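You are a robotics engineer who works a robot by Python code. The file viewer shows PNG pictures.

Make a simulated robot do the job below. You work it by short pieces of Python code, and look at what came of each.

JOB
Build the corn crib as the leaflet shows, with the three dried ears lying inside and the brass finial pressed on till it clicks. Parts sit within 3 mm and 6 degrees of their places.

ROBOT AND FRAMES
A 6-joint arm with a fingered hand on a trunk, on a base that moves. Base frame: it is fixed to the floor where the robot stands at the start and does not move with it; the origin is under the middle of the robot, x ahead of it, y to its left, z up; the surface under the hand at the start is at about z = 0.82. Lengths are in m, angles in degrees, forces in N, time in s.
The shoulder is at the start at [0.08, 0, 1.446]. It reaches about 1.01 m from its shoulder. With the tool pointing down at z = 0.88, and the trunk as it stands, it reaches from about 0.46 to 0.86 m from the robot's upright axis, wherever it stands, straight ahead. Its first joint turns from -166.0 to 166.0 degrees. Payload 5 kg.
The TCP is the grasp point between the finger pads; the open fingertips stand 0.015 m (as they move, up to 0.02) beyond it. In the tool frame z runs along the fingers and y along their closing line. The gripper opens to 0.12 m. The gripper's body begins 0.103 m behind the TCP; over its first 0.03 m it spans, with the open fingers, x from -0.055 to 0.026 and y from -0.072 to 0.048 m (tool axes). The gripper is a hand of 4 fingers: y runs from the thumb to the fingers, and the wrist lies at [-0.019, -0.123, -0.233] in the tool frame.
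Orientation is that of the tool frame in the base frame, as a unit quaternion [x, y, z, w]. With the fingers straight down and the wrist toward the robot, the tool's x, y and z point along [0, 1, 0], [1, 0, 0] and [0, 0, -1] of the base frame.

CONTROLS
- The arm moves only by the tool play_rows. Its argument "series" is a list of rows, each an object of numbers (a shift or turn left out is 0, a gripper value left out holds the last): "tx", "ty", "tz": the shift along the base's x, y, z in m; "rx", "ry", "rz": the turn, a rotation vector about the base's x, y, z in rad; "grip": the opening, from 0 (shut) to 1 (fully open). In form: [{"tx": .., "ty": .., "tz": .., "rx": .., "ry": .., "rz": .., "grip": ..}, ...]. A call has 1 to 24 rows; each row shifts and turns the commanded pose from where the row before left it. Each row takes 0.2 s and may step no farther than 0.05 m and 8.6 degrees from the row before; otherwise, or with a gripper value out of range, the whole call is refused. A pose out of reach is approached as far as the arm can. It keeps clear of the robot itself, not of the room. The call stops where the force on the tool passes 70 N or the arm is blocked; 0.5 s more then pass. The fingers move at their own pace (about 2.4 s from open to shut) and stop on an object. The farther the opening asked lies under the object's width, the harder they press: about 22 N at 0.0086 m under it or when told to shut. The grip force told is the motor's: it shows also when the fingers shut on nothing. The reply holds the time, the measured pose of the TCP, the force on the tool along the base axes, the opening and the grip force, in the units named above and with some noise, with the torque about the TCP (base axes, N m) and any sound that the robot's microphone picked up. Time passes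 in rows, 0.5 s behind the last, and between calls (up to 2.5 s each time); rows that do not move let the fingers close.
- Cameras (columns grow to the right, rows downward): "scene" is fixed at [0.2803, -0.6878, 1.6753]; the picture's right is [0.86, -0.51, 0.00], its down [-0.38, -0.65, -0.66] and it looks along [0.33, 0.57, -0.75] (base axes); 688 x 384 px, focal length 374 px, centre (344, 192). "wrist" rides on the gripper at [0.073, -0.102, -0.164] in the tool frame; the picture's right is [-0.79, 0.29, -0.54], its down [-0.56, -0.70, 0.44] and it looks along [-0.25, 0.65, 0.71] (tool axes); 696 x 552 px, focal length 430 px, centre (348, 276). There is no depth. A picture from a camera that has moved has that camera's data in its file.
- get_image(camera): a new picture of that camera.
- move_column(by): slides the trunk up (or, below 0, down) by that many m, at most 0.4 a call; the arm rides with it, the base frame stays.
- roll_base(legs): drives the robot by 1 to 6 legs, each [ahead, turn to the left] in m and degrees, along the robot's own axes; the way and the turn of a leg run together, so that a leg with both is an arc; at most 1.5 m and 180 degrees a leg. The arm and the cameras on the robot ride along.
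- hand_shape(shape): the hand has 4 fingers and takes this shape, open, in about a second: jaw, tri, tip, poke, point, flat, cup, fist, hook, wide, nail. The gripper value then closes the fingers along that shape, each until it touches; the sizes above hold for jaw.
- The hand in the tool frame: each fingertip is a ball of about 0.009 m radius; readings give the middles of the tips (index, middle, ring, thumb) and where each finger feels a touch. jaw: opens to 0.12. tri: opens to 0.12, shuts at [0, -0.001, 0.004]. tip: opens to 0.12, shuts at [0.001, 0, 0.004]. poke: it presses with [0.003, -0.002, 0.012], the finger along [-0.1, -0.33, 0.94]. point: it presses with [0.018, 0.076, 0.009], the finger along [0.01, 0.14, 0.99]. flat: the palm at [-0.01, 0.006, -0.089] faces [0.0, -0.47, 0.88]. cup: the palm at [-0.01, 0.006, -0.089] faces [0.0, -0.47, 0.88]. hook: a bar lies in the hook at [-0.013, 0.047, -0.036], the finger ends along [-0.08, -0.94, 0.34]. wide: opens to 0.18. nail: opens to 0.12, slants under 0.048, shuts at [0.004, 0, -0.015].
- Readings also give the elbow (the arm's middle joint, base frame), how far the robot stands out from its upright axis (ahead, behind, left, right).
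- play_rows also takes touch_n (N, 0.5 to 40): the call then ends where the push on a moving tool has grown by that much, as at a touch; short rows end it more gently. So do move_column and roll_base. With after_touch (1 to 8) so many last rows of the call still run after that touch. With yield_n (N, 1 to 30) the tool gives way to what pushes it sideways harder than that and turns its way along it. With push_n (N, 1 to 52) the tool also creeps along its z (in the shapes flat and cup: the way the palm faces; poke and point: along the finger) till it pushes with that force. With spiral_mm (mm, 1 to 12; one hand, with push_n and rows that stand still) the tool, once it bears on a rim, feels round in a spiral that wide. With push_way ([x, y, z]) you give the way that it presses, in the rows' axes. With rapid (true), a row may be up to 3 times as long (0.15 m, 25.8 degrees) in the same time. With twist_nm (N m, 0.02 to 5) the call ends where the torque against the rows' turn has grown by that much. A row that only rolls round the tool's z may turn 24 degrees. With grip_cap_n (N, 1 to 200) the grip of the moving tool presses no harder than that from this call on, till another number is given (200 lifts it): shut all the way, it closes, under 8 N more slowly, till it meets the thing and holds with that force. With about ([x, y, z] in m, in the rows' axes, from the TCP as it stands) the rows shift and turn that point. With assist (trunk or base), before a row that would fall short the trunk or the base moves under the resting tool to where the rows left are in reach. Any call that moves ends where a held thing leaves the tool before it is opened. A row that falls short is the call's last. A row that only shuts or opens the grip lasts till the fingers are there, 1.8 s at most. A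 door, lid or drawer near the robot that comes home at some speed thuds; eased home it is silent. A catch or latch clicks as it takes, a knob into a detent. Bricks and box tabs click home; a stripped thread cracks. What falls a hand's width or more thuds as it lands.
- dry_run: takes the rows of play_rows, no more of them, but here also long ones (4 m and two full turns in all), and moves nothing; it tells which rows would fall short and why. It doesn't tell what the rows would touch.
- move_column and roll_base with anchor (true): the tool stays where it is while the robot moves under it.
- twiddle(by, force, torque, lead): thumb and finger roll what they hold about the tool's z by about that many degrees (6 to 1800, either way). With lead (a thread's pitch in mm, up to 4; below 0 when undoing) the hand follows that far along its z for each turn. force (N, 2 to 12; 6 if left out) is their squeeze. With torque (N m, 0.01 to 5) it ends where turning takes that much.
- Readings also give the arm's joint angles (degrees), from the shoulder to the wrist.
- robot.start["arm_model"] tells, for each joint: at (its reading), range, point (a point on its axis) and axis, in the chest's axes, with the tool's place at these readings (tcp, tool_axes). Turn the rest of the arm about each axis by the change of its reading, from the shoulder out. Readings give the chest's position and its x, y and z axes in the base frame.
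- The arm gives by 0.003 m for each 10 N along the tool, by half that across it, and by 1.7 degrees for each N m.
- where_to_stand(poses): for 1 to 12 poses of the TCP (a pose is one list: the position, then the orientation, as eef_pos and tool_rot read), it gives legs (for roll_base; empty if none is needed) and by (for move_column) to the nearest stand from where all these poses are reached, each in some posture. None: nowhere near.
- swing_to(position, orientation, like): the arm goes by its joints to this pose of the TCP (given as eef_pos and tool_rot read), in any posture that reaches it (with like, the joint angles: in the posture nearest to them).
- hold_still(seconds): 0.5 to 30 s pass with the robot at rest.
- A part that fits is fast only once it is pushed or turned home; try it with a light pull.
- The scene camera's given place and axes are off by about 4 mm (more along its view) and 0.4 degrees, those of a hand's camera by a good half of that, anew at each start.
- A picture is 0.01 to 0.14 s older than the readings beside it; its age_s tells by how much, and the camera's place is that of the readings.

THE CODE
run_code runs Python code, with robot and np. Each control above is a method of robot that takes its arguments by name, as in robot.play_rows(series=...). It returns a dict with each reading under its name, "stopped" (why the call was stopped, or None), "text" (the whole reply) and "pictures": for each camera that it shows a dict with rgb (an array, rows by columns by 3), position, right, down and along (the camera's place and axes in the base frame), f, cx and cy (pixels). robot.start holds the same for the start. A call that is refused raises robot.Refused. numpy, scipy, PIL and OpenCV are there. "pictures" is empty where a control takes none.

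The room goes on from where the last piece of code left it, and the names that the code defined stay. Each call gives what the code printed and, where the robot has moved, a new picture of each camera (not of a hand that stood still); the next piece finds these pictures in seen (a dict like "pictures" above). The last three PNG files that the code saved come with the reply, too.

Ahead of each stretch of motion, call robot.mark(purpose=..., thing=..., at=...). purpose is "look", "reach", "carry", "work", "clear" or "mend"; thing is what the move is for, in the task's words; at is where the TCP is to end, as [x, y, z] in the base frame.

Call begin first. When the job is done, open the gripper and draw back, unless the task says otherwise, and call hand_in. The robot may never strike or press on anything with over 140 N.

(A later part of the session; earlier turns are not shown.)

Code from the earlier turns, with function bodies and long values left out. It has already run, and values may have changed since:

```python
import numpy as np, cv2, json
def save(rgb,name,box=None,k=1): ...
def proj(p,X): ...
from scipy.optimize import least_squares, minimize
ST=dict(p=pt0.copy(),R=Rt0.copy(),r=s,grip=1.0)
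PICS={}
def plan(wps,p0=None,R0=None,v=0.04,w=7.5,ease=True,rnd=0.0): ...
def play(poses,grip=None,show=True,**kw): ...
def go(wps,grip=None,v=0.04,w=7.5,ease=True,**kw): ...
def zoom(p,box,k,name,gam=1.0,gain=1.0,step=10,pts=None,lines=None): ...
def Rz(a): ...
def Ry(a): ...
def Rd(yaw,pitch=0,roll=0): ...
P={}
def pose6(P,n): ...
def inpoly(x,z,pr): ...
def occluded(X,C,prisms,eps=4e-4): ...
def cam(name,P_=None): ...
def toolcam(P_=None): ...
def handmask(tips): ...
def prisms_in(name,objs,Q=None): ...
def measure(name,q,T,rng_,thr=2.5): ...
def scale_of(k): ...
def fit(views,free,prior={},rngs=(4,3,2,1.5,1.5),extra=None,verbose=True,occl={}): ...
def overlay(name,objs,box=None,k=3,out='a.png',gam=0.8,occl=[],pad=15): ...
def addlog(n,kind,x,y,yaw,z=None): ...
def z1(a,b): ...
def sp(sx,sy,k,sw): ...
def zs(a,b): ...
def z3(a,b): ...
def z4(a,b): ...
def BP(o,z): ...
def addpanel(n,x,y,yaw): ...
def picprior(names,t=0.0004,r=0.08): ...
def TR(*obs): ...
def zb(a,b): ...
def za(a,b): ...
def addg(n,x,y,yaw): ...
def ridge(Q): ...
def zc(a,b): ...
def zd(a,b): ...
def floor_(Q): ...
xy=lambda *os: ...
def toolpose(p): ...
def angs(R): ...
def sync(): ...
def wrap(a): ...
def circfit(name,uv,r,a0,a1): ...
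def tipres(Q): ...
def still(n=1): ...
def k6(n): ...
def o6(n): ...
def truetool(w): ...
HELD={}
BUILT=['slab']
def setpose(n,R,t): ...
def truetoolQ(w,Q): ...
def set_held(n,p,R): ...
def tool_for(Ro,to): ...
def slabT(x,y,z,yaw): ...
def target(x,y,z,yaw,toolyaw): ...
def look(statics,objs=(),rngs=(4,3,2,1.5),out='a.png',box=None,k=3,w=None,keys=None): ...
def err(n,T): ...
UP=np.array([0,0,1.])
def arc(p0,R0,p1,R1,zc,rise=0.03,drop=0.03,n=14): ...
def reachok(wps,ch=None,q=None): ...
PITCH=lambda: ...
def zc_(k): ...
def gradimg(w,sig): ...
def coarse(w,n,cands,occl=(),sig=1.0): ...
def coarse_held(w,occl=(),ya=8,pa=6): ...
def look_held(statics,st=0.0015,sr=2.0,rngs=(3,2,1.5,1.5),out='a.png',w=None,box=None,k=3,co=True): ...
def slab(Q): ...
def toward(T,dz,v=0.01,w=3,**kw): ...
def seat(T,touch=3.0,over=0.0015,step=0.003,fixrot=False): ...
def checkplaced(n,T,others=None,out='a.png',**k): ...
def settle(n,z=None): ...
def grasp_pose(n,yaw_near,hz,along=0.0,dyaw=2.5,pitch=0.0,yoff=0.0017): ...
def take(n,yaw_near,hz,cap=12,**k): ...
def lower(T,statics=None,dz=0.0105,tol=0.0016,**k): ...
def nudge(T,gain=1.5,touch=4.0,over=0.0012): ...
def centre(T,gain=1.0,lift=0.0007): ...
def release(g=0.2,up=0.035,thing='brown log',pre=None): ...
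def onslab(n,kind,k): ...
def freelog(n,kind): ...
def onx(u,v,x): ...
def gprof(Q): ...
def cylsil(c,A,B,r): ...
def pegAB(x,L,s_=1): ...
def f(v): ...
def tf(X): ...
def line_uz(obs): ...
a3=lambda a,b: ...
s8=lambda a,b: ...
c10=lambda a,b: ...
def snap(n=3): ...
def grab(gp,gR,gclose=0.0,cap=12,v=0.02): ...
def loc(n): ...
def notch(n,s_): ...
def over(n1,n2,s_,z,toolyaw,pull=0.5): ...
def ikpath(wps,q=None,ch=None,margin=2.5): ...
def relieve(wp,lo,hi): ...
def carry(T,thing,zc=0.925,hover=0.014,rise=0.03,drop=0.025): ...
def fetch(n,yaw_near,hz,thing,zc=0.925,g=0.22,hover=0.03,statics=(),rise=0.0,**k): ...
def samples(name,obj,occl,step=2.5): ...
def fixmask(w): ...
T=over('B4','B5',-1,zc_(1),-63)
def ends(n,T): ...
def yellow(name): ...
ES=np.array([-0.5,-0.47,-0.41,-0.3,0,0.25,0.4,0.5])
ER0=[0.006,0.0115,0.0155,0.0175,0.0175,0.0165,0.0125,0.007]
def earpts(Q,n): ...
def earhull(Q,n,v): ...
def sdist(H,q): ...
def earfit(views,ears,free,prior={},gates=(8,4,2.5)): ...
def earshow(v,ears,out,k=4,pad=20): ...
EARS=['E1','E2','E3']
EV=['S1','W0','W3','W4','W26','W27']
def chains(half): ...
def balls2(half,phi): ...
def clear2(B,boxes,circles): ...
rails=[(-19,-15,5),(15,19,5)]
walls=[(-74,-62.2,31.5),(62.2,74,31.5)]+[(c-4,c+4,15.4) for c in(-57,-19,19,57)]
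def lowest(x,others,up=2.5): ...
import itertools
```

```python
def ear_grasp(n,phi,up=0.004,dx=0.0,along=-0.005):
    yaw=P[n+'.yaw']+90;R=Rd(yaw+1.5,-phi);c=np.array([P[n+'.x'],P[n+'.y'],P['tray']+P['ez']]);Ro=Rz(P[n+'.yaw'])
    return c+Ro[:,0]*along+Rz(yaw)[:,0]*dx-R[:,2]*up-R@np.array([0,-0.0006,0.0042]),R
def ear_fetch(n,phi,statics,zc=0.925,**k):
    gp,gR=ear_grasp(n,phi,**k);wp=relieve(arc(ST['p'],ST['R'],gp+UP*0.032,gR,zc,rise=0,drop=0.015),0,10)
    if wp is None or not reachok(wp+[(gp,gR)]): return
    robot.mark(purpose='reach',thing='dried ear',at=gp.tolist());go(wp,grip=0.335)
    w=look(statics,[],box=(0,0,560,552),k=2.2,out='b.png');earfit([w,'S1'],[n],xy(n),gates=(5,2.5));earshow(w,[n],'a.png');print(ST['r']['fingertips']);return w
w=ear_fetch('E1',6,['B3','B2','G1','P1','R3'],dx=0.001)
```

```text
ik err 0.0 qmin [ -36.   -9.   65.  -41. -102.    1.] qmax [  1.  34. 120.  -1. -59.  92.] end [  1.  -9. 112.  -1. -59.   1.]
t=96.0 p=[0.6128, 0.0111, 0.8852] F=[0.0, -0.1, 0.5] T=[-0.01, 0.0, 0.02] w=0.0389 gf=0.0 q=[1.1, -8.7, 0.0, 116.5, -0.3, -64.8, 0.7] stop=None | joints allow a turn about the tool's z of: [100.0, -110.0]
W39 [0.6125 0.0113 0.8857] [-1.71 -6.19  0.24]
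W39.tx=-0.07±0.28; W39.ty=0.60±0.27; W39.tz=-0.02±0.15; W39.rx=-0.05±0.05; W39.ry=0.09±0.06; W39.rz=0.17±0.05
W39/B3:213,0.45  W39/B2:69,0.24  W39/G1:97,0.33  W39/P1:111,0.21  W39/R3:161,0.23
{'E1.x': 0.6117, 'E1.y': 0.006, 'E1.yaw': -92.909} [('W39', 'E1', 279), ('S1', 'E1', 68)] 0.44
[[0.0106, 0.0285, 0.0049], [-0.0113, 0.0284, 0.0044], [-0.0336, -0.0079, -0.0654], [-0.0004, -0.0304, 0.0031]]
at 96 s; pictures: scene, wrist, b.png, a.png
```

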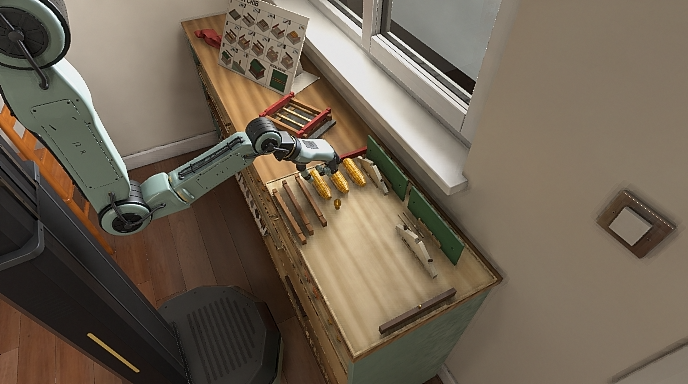

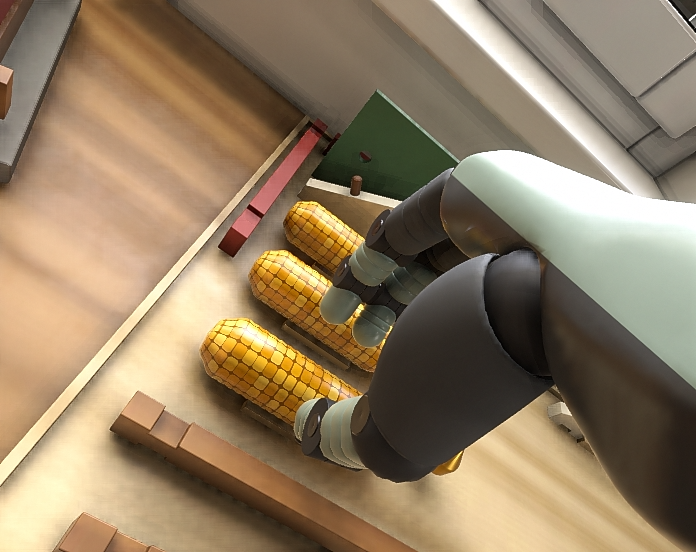

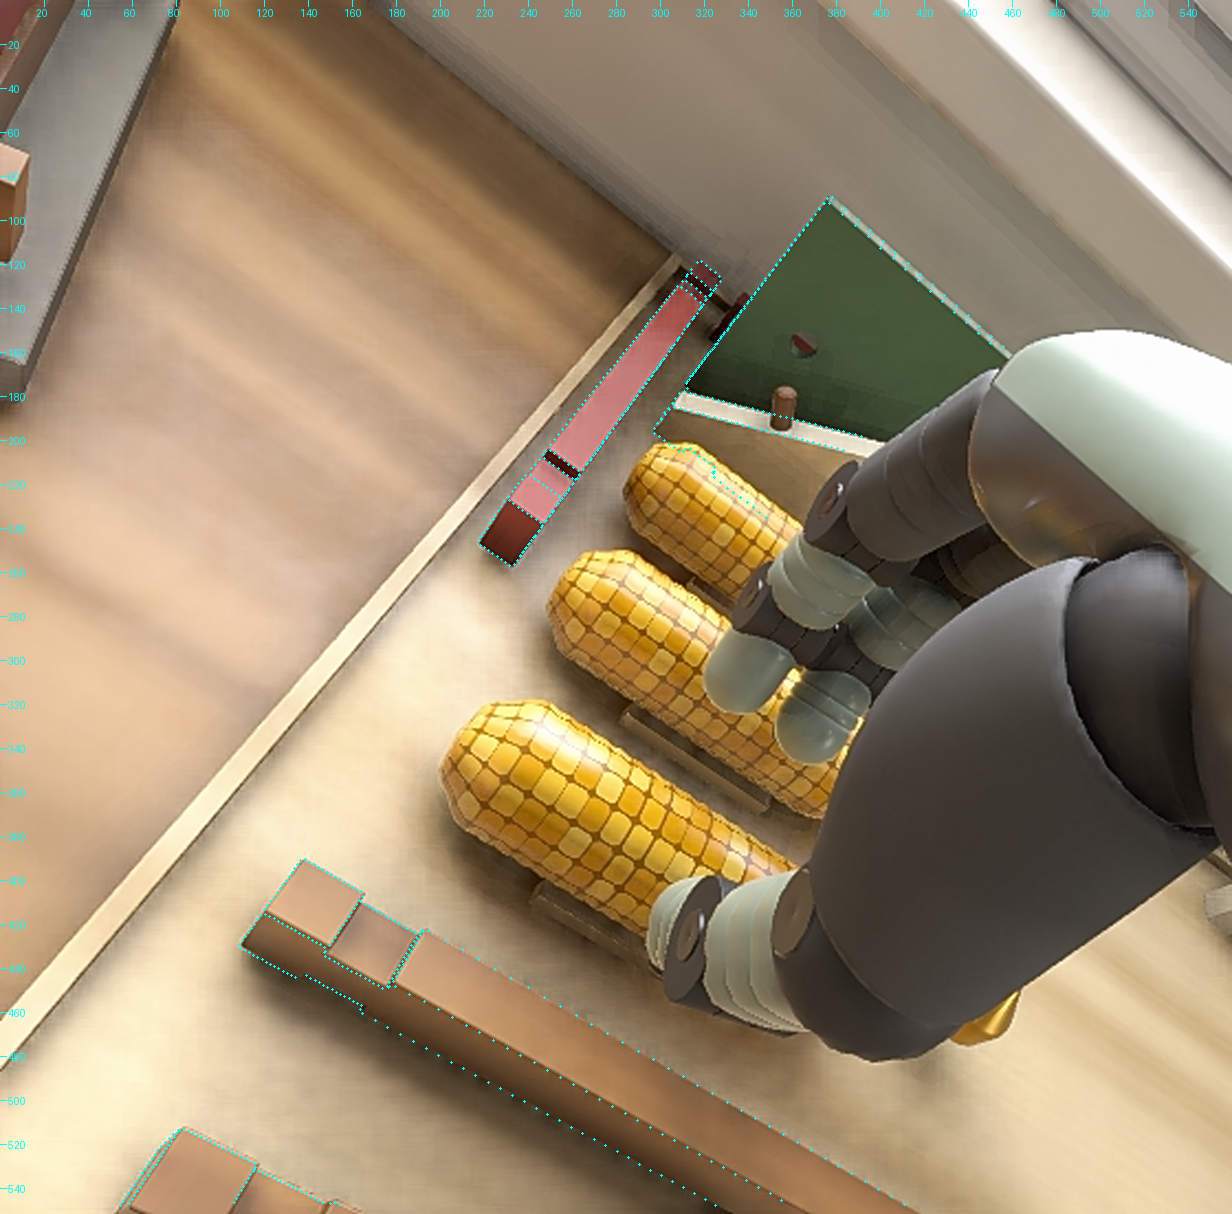

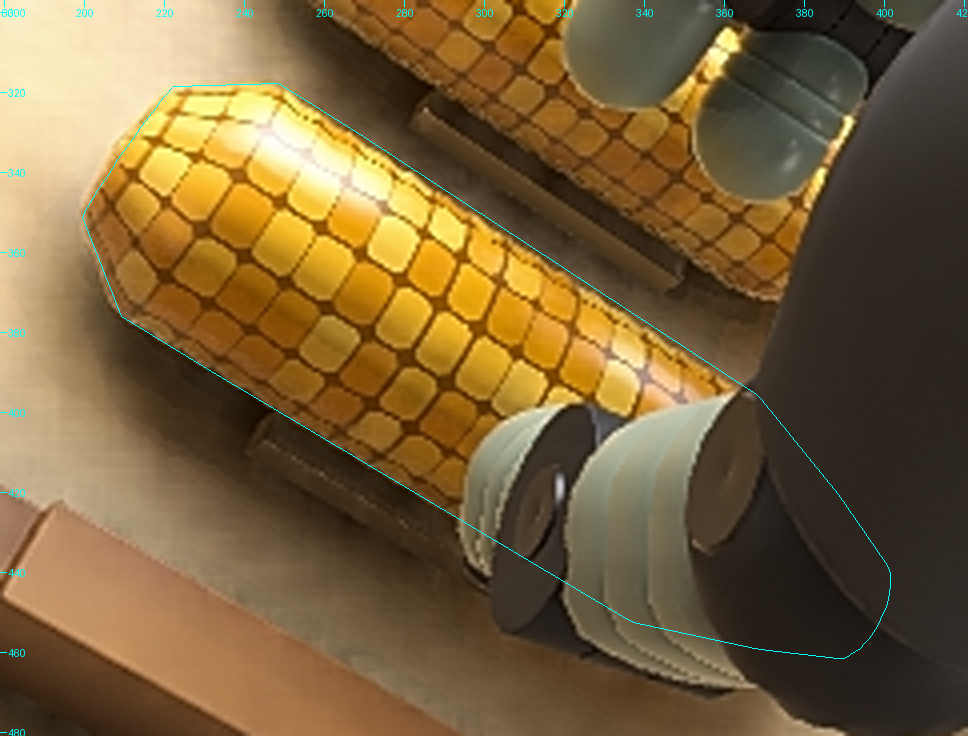

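```python
earfit(EV+[w],EARS,xy(*EARS)+['eL','ez']+['er%d'%i for i in range(8)],{'er%d'%i:(r_,0.003) for i,r_ in enumerate(ER0)},gates=(4,2.5))
def ear_take(n,phi,**k):
    gp,gR=ear_grasp(n,phi,**k);ps=plan([(gp,gR)],v=0.012)
    r=play(ps)
    if np.linalg.norm(r['contact_force'])>4: print('contact on the way down');return
    r=play([ps[-1]],grip=0.0,grip_cap_n=12)
    w=snap();P[n+'.z']=P['tray']+P['ez'];look(['G1','P1','R3'],[],w=w,out=None)
    earfit([w],[n],xy(n),gates=(6,3));set_held(n,ST['p'],ST['R']);earshow(w,[n],'a.png');return w
w=ear_take('E1',6,dx=0.001)
```

```text
{'E1.x': 0.6115, 'E1.y': 0.0059, 'E1.yaw': -93.2583, 'E2.x': 0.6697, 'E2.y': 0.0037, 'E2.yaw': -93.5081, 'E3.x': 0.7281, 'E3.y': 0.0008, 'E3.yaw': -93.411, 'eL': 0.1209, 'ez': 0.0171, 'er0': 0.0088, 'er1': 0.0113, 'er2': 0.0172, 'er3': 0.0173, 'er4': 0.0173, 'er5': 0.0177, 'er6': 0.0129, 'er7': 0.0082} [('S1', 'E1', 68), ('S1', 'E2', 75), ('S1', 'E3', 71), ('W0', 'E2', 114), ('W0', 'E3', 158), ('W3', 'E2', 72), ('W3', 'E3', 178), ('W4', 'E2', 124), ('W4', 'E3', 170), ('W26', 'E2', 38), ('W26', 'E3', 167), ('W27', 'E2', 48), ('W27', 'E3', 227), ('W39', 'E1', 281), ('W39', 'E2', 262), ('W39', 'E3', 90)] 0.57
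t=97.3 p=[0.6132, 0.0101, 0.8554] F=[-0.1, 0.1, 1.5] T=[0.03, -0.06, 0.03] w=0.0386 gf=0.0 q=[1.0, -9.1, 0.0, 111.8, -0.5, -59.9, 0.2] stop=None | touch: [-, [-0.0098, 0.0483, 0.0017], -, -] ; joints allow a turn about the tool's z of: [100.0, -120.0]
t=98.4 p=[0.6136, 0.0101, 0.8554] F=[1.0, -0.4, 0.1] T=[0.05, 0.0, 0.01] w=0.0284 gf=11.9 q=[1.1, -9.0, 0.0, 111.8, -0.5, -60.0, 0.3] stop=None | mean force: [0.3, 0.06, 0.46] ; touch: [[0.0109, 0.016, 0.0055], [-0.0112, 0.0151, 0.0055], -, [0.0001, -0.0171, 0.0059]] ; joints allow a turn about the tool's z of: [100.0, -120.0]
W40 [0.613  0.0107 0.8558] [-1.43 -5.71 -0.28]
W40.tx=-0.59±0.41; W40.ty=0.37±0.34; W40.tz=0.10±0.38; W40.rx=0.02±0.07; W40.ry=0.11±0.07; W40.rz=0.12±0.05
W40/G1:110,0.27  W40/P1:117,0.27  W40/R3:166,0.21
{'E1.x': 0.6134, 'E1.y': 0.0062, 'E1.yaw': -90.9378} [('W40', 'E1', 251)] 0.76
in hand [-4.4127 -0.2803 10.0509] [179.38  -0.32 174.18]
at 98 s; pictures: scene, wrist, a.png
```

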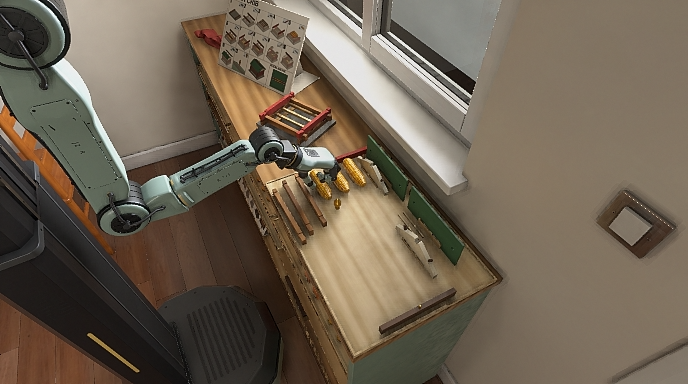

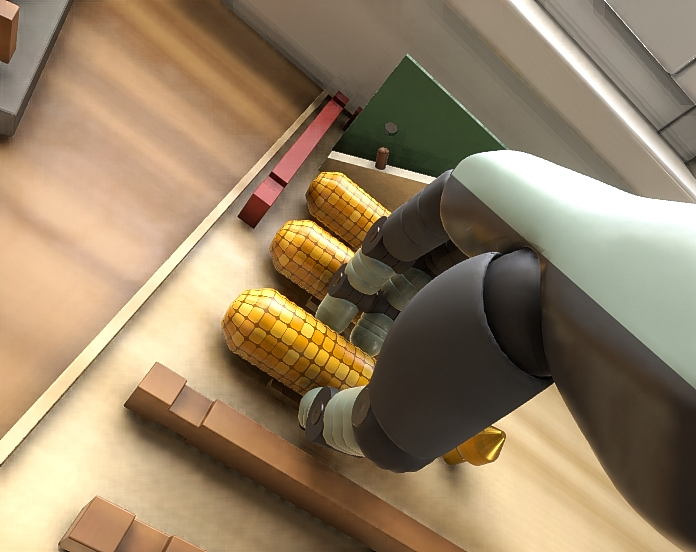

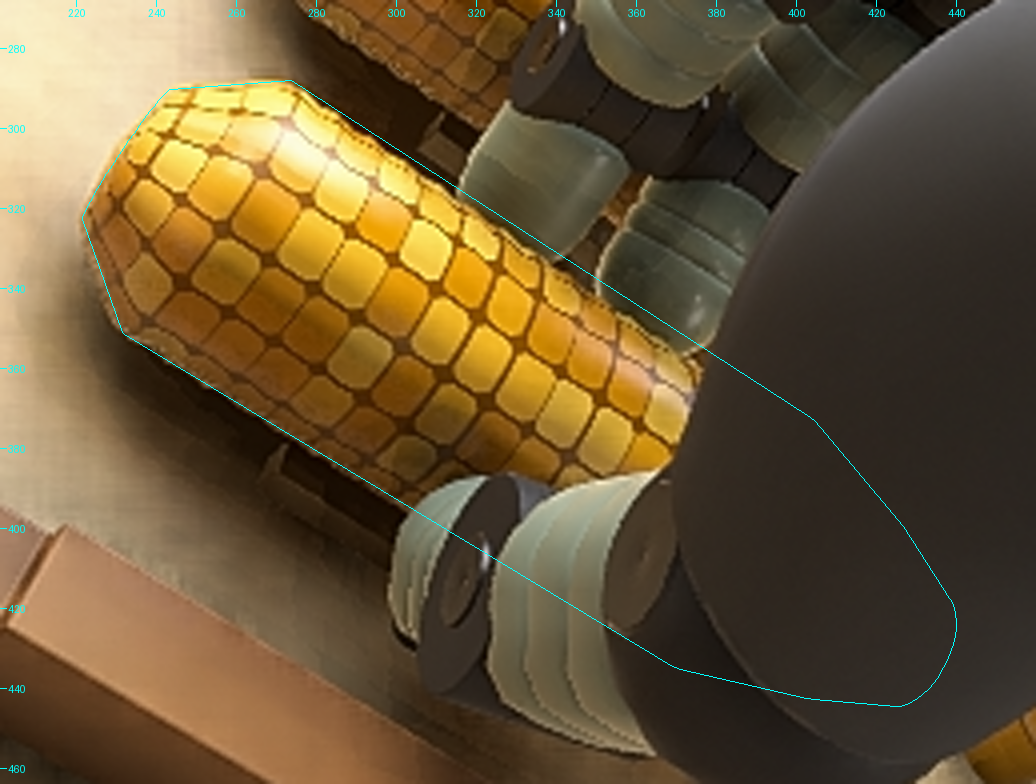

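```python
def chains(half):
    a=(half-13.5)/24
    f=np.array([(12.8,4.8,9),(29.5,-1.5,9.3),(48.5,-23,10),(36,-80,13)])*(1-a)+a*np.array([(37,4.6,9),(48,-7.5,9.3),(63,-28,10),(36,-80,13)])
    t=np.array([(-14.4,3.7,9),(-24,-13.6,9.5),(-35,-48,13),(-27,-75,27)])*(1-a)+a*np.array([(-38,3,9),(-48,-18.3,9.5),(-50.5,-54.5,13),(-35,-78,27)])
    return f,t
def ear_place_pose(x,z,phi):
    Rs,ts=pose6(P,'slab');R=Rd(P['slab.yaw'],-phi);ax=R@HELD['R'][:,0];a=wrap(np.degrees(np.arctan2(ax[1],ax[0]))-(P['slab.yaw']-90))
    R=Rz(-a)@R;return ts+Rs@np.array([x,0,z])-R@HELD['t'],R
def ear_held(w):
    n=HELD['n'];p,R=ST['p'],ST['R'];setpose(n,R@HELD['R'],p+R@HELD['t']);t0=HELD['t'].copy()
    earfit([w],[n],xy(n),gates=(7,3));set_held(n,p,R);print('ear in slab axes',(loc(n)*1000).round(1),round(wrap(P[n+'.yaw']-P['slab.yaw']+90),1))
def ear_carry(x,others,phi0=None):
    up=HELD['t'][2]*1000-4.2;d,phi=lowest(x*1000,others,up);print('fall',d,'phi',phi)
    tp,tR=ear_place_pose(x,0.0234+d/1000,phi);wp=relieve(arc(ST['p'],ST['R'],tp+UP*0.012,tR,0.935,rise=0.045,drop=0.012),1,11)
    if wp is None or not reachok(wp+[(tp,tR)]): return
    robot.mark(purpose='carry',thing='dried ear',at=tp.tolist());go(wp)
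    w=look(BUILT,[],out=None);ear_held(w);earshow(w,[HELD['n']],'a.png',3,90);return d,phi
d,phi=ear_carry(0.0385,[])
```

```text
fall 5.100000000000001 phi 20
ik err 0.0 qmin [-33.  -8.  84. -12. -72.   1.] qmax [  1.  12. 122.  -1. -40.  15.] end [-33.  12.  84. -12. -40.  15.]
t=101.5 p=[0.7139, 0.3457, 0.8858] F=[0.0, 0.5, -0.3] T=[-0.02, 0.0, 0.03] w=0.0248 gf=12.6 q=[-32.5, 11.9, 0.0, 86.0, -11.0, -41.8, 13.1] stop=None | touch: [[0.0119, 0.0154, 0.0077], [-0.0113, 0.0142, 0.0059], -, [0.0006, -0.0176, 0.0053]] ; joints allow a turn about the tool's z of: [150.0, -150.0]
W41 [0.7141 0.3469 0.8868] [ 23.63 -20.03   0.03]
W41.tx=-0.43±0.15; W41.ty=-0.09±0.11; W41.tz=-0.28±0.05; W41.rx=-0.08±0.03; W41.ry=0.06±0.04; W41.rz=0.19±0.03
W41/slab:75,0.25  W41/B4:79,0.32  W41/B5:39,0.19  W41/FL:363,0.42  W41/R1:268,0.40  W41/R2:77,0.19
{'E1.x': 0.7174, 'E1.y': 0.3437, 'E1.yaw': -66.9262} [('W41', 'E1', 168)] 0.51
in hand [-4.5494 -1.1873  9.7196] [-179.6     0.05  174.18]
ear in slab axes [36.8 -0.6 38.8] -1.1
at 101 s; pictures: scene, wrist, a.png
```

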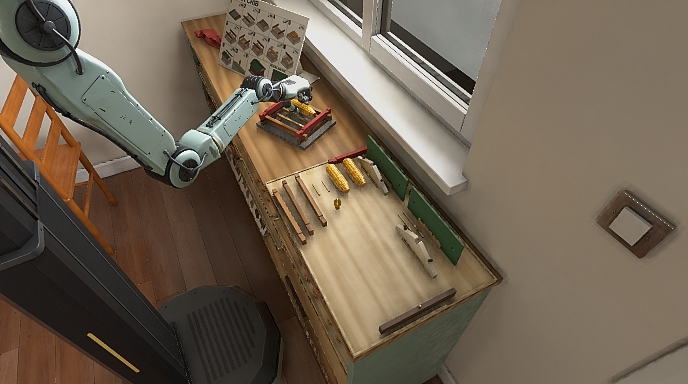

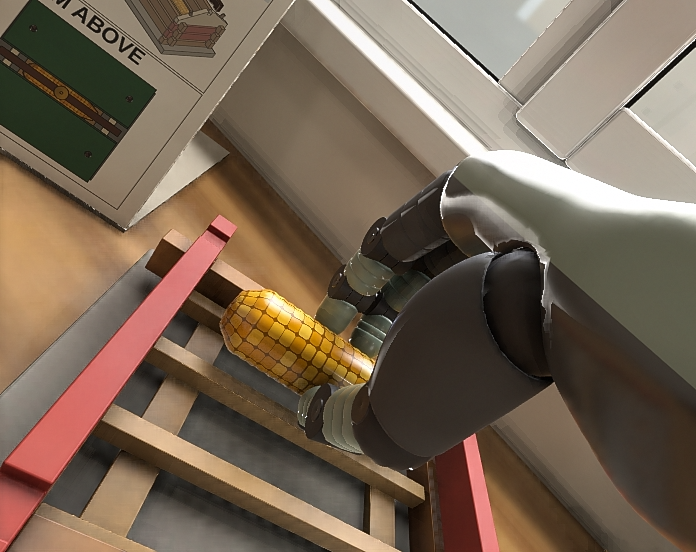

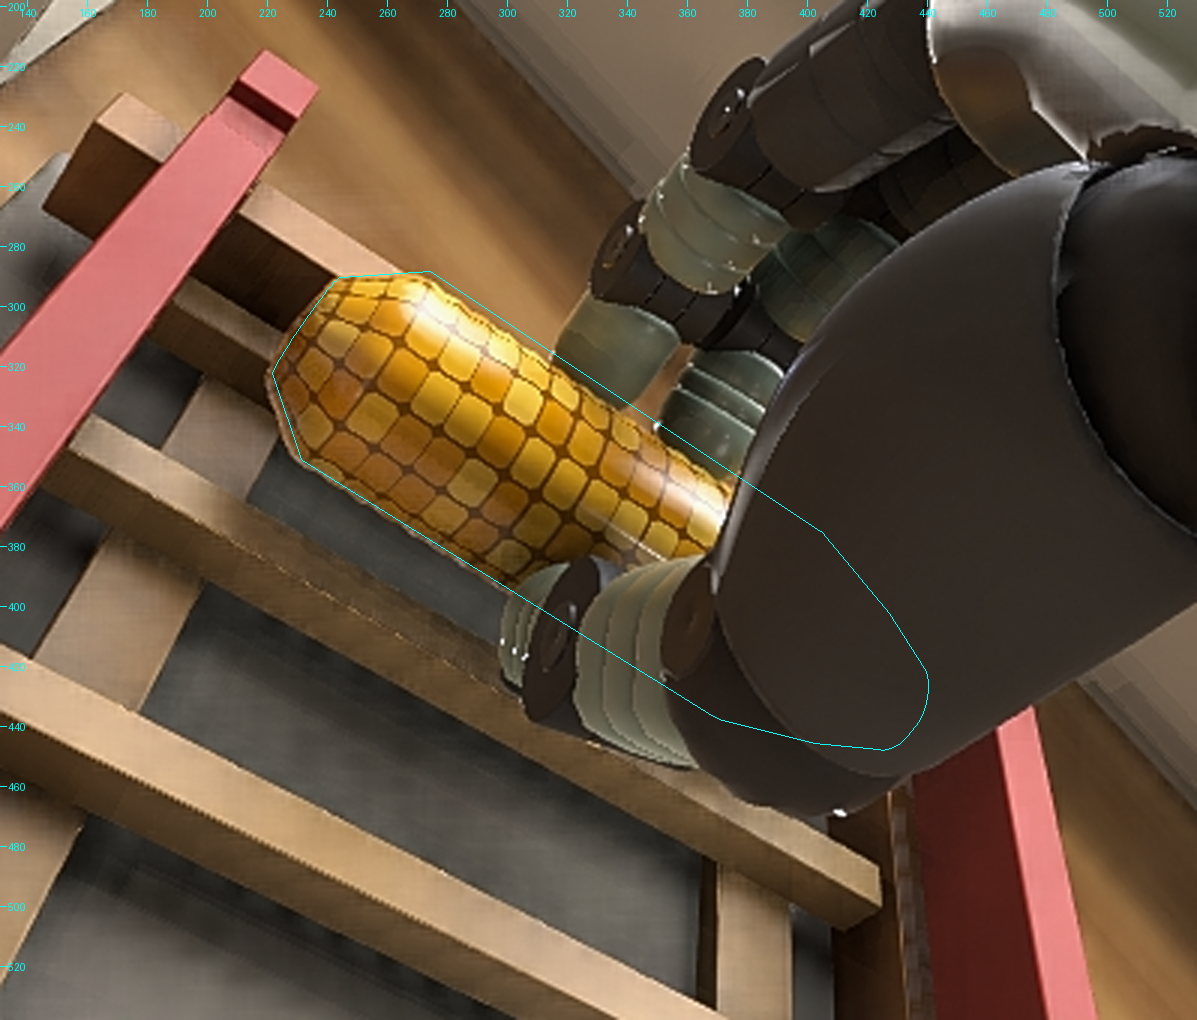

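```python
def ear_put(x,d,phi,g=0.325):
    tp,tR=ear_place_pose(x,0.0234+d/1000,phi);r=play(plan([(tp,tR)],v=0.005,ease=False),touch_n=2.5)
    if r['stopped']: sync()
    n=HELD['n'];robot.mark(purpose='clear',thing='dried ear',at=(ST['p']+UP*0.04).tolist())
    ps=still(2)+plan([(ST['p']+UP*0.04,None)],v=0.02);play(ps,grip=[g]+[None]*(len(ps)-1))
    w=look(BUILT,[],out=None);setpose(n,*slabT(x,0,0.0234,-90));earfit([w],[n],xy(n),gates=(10,5,3))
    print('ear in slab axes',(loc(n)*1000).round(1),round(wrap(P[n+'.yaw']-P['slab.yaw']+90),1));earshow(w,[n],'a.png',3,90);return w
w=ear_put(0.0385,d-0.5,phi)
```

```text
t=102.4 p=[0.7163, 0.3474, 0.8766] F=[-0.3, 0.2, 0.3] T=[0.01, 0.03, 0.01] w=0.0247 gf=12.4 q=[-32.2, 12.1, 0.0, 84.0, -10.3, -39.5, 12.0] stop=None | touch: [[0.0117, 0.015, 0.007], [-0.0117, 0.0138, 0.0054], -, [0.0005, -0.0168, 0.0072]] ; joints allow a turn about the tool's z of: [140.0, -140.0]
t=104.6 p=[0.7171, 0.3485, 0.9158] F=[0.2, -0.4, -0.6] T=[-0.01, 0.0, 0.03] w=0.039 gf=0.1 q=[-32.3, 12.5, 0.0, 89.9, -9.3, -45.8, 10.6] stop=None | joints allow a turn about the tool's z of: [150.0, -180.0]
W42 [0.7166 0.349  0.9159] [ 24.59 -20.23  -0.17]
W42.tx=-0.44±0.25; W42.ty=-0.35±0.22; W42.tz=-0.54±0.10; W42.rx=-0.28±0.05; W42.ry=-0.03±0.06; W42.rz=0.20±0.03
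W42/slab:83,0.18  W42/B4:95,0.25  W42/FL:393,0.63  W42/R1:196,0.45  W42/R2:68,0.21
{'E1.x': 0.7194, 'E1.y': 0.3449, 'E1.yaw': -67.0086} [('W42', 'E1', 317)] 0.72
ear in slab axes [39.1 -0.3 23.4] -1.2
at 105 s; pictures: scene, wrist, a.png
```

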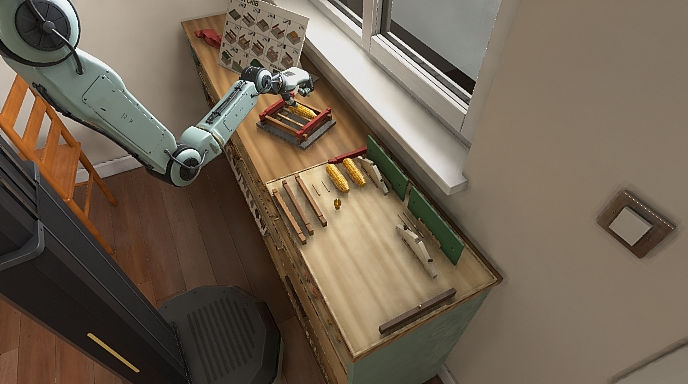

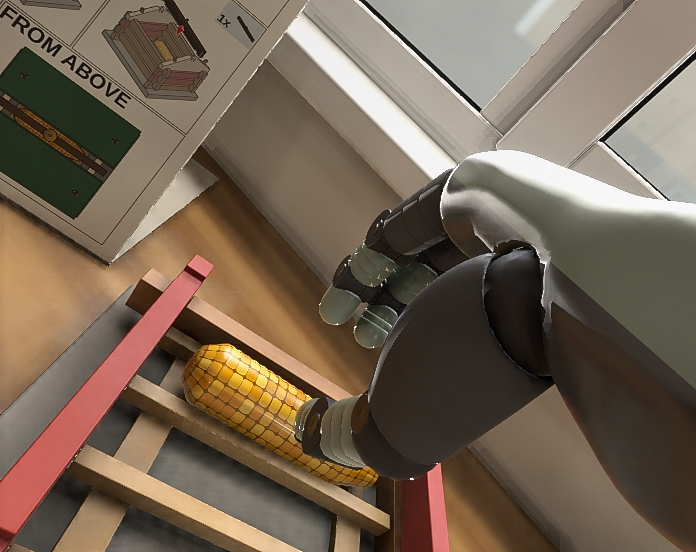

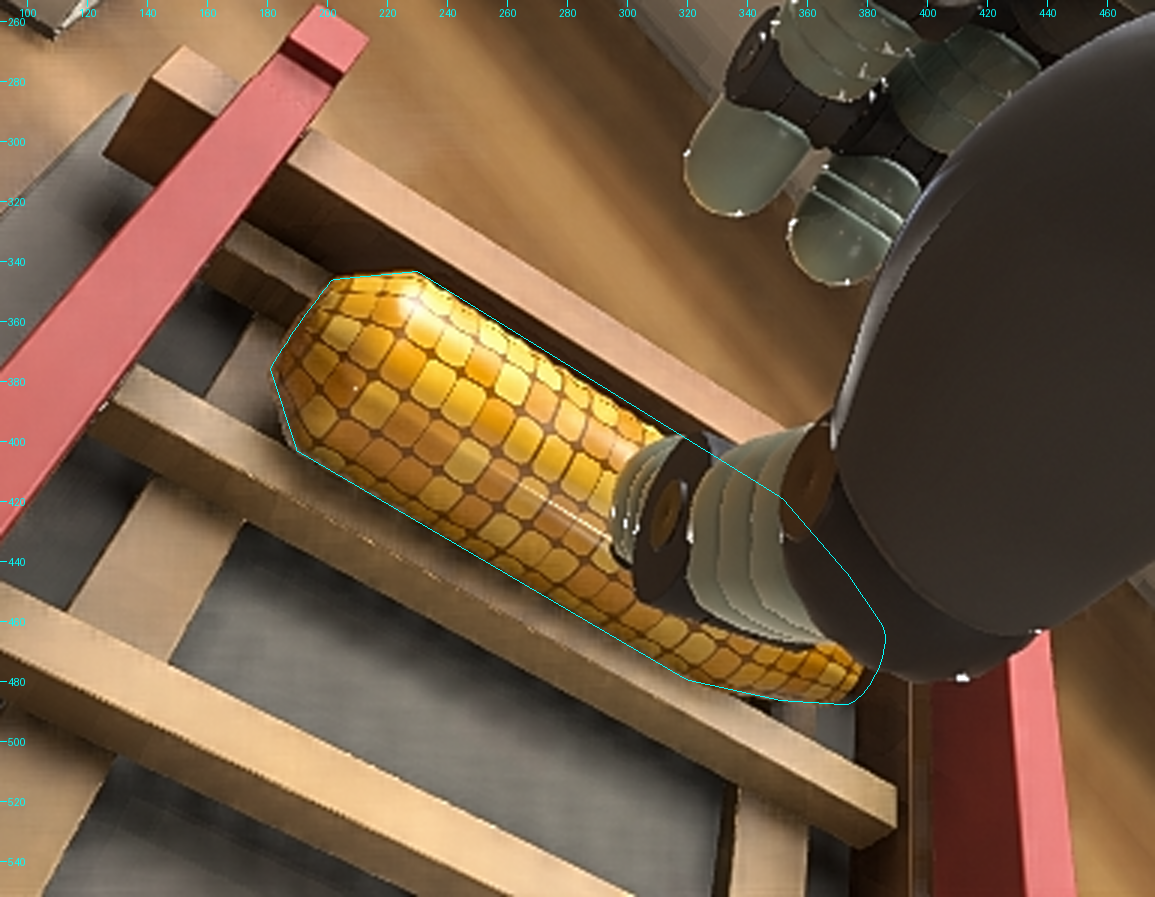

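```python
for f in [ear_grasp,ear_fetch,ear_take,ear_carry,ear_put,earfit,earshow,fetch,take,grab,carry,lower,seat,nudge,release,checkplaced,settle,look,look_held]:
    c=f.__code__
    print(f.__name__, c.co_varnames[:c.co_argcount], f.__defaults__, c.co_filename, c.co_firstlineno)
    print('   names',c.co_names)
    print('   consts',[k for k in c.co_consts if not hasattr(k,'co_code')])
print(P.keys())
print({k:v for k,v in P.items() if k.startswith('E')})
save(PICS['W42']['rgb'],'a.png',k=1.5);save(PICS['S42']['rgb'],'b.png',k=2)
```

```text
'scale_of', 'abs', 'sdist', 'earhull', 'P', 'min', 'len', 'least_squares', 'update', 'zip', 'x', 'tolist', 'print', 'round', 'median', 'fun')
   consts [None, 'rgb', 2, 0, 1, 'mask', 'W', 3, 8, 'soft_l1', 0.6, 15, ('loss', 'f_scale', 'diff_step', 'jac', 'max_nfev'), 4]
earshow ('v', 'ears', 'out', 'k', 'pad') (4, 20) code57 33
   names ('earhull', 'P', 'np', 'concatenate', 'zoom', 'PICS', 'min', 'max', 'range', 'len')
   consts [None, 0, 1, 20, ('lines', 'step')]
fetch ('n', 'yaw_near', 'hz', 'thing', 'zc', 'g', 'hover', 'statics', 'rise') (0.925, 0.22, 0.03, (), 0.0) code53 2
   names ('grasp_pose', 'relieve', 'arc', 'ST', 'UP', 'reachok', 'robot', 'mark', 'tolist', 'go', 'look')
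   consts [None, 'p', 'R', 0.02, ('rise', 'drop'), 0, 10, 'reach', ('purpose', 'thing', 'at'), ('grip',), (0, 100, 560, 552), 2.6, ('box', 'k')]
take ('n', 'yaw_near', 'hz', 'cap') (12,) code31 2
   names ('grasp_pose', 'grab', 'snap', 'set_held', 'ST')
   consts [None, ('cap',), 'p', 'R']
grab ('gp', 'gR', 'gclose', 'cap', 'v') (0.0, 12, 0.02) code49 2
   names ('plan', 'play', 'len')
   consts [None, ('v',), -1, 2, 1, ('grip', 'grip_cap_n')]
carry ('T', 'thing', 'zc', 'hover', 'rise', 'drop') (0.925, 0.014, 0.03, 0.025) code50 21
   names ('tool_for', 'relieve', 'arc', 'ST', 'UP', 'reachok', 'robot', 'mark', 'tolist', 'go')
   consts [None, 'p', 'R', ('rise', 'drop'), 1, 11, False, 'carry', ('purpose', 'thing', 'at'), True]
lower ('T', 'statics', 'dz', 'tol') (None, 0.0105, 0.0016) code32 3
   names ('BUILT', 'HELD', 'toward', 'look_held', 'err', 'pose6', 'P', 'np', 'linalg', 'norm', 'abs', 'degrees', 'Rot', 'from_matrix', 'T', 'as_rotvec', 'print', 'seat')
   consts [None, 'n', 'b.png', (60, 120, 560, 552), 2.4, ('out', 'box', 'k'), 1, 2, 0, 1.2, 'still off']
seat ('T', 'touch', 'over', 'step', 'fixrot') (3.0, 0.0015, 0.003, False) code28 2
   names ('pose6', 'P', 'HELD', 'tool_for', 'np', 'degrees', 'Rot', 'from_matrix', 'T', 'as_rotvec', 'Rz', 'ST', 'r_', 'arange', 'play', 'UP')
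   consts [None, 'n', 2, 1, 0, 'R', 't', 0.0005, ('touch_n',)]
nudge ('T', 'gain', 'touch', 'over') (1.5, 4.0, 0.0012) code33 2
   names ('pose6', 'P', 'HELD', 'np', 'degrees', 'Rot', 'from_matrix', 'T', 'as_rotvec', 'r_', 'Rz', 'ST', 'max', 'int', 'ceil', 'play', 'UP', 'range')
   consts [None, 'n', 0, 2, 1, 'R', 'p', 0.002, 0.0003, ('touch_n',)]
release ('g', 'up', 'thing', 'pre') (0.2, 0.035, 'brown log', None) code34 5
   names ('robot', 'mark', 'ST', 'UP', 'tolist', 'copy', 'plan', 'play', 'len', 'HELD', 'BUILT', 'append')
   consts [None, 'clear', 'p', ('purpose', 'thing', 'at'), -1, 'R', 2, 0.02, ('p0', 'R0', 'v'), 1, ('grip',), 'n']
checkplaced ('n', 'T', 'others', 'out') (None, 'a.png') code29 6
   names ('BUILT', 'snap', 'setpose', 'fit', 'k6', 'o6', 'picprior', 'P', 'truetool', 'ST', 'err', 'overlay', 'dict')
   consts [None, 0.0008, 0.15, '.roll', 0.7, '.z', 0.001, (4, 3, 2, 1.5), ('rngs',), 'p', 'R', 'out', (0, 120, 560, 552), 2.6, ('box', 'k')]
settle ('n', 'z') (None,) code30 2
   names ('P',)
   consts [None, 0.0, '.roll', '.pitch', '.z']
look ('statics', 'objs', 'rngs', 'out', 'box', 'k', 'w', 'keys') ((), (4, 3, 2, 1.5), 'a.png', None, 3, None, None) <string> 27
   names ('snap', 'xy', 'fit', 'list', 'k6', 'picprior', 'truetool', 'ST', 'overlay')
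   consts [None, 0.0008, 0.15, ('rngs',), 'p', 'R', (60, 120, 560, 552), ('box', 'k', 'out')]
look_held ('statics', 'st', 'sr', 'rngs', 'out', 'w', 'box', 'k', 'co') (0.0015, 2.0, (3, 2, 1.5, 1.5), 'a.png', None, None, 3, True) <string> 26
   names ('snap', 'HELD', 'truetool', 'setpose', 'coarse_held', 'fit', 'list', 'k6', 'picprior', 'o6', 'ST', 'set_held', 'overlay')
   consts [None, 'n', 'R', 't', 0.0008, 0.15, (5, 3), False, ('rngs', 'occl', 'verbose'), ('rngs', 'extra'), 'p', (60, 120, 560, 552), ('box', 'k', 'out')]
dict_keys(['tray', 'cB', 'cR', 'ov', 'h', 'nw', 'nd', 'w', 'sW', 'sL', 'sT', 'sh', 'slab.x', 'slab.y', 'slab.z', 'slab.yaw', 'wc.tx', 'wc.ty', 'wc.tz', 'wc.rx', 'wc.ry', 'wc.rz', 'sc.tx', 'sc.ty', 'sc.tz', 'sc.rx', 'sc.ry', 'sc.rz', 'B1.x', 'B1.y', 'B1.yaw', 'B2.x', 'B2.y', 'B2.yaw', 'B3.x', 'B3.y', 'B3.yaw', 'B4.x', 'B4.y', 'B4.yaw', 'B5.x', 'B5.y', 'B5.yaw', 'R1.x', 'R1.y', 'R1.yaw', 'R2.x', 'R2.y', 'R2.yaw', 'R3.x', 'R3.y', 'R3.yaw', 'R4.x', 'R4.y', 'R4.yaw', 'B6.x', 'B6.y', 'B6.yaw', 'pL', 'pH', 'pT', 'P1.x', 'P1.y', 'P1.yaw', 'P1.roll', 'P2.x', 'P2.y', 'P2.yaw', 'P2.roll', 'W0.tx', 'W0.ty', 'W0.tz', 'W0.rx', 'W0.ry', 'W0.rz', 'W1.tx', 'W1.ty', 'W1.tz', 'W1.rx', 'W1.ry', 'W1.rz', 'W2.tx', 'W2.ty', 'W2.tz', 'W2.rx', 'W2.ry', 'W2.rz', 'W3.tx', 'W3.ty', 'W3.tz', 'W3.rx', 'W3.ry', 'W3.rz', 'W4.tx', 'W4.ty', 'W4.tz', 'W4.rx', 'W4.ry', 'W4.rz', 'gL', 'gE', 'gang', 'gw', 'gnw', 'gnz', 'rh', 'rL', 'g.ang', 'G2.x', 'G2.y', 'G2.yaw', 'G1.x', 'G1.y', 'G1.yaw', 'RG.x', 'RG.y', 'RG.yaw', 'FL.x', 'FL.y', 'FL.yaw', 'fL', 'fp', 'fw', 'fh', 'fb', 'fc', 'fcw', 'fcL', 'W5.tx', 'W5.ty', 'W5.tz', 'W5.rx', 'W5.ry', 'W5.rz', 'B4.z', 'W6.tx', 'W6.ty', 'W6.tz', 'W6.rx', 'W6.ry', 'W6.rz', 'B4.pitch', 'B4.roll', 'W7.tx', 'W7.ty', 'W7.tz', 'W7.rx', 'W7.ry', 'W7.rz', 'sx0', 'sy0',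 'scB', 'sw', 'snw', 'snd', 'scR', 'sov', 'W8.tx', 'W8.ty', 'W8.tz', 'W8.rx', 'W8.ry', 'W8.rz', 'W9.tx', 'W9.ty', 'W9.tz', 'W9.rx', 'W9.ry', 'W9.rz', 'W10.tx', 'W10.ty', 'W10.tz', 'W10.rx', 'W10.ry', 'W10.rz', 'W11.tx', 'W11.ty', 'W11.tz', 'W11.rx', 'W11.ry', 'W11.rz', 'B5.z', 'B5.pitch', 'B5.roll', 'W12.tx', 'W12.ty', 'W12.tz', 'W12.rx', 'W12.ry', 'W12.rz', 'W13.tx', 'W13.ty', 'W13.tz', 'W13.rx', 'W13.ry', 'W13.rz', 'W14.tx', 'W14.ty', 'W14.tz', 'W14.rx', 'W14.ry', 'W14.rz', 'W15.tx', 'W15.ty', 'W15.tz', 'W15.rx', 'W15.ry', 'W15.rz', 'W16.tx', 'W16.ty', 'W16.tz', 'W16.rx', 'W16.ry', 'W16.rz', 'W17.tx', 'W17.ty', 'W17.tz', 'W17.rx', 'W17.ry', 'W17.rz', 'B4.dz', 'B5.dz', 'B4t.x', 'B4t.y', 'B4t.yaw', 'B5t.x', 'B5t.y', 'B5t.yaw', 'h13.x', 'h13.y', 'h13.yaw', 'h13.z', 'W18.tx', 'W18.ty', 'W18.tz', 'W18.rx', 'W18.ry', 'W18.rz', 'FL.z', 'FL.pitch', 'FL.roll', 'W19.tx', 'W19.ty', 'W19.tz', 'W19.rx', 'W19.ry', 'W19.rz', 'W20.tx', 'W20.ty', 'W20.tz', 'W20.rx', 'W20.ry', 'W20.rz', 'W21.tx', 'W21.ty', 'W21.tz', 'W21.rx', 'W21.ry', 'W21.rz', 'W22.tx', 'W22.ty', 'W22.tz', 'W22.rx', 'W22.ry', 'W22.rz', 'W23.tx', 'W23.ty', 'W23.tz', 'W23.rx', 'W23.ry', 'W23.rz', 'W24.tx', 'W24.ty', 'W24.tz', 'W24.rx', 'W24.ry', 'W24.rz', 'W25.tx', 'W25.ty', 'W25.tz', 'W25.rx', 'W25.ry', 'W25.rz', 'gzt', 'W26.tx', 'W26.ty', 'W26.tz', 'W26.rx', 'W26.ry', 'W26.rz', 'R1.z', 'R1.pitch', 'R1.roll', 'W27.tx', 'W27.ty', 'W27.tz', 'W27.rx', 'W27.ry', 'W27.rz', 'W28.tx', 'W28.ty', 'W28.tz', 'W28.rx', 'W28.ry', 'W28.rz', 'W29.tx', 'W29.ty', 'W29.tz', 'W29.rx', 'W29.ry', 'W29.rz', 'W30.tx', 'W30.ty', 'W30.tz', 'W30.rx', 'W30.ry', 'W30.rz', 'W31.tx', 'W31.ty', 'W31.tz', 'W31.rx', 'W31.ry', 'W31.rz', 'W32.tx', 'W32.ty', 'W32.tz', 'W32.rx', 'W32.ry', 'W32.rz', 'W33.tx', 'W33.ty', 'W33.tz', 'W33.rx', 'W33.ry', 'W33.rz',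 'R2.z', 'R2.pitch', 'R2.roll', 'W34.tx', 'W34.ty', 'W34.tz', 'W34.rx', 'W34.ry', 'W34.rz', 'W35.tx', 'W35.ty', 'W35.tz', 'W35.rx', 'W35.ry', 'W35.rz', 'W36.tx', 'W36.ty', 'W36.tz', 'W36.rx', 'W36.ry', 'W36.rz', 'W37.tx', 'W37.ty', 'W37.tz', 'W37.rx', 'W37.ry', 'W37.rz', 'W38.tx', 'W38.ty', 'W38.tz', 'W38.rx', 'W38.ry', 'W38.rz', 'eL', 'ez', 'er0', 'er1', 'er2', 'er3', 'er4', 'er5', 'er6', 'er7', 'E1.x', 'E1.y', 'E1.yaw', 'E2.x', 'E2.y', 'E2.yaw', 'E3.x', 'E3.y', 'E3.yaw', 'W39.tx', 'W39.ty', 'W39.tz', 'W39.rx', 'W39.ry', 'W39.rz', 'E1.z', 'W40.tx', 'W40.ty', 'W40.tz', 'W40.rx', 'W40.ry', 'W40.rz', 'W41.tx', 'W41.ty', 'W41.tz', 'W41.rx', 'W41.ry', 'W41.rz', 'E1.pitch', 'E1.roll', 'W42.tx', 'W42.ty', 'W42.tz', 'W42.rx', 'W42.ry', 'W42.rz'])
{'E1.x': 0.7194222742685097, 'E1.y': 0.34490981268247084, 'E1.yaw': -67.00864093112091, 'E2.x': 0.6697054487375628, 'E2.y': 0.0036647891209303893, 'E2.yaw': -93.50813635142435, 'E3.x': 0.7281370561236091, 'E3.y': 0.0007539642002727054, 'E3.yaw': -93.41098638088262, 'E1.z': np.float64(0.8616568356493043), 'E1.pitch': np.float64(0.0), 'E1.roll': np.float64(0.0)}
at 105 s; pictures: a.png, b.png
```

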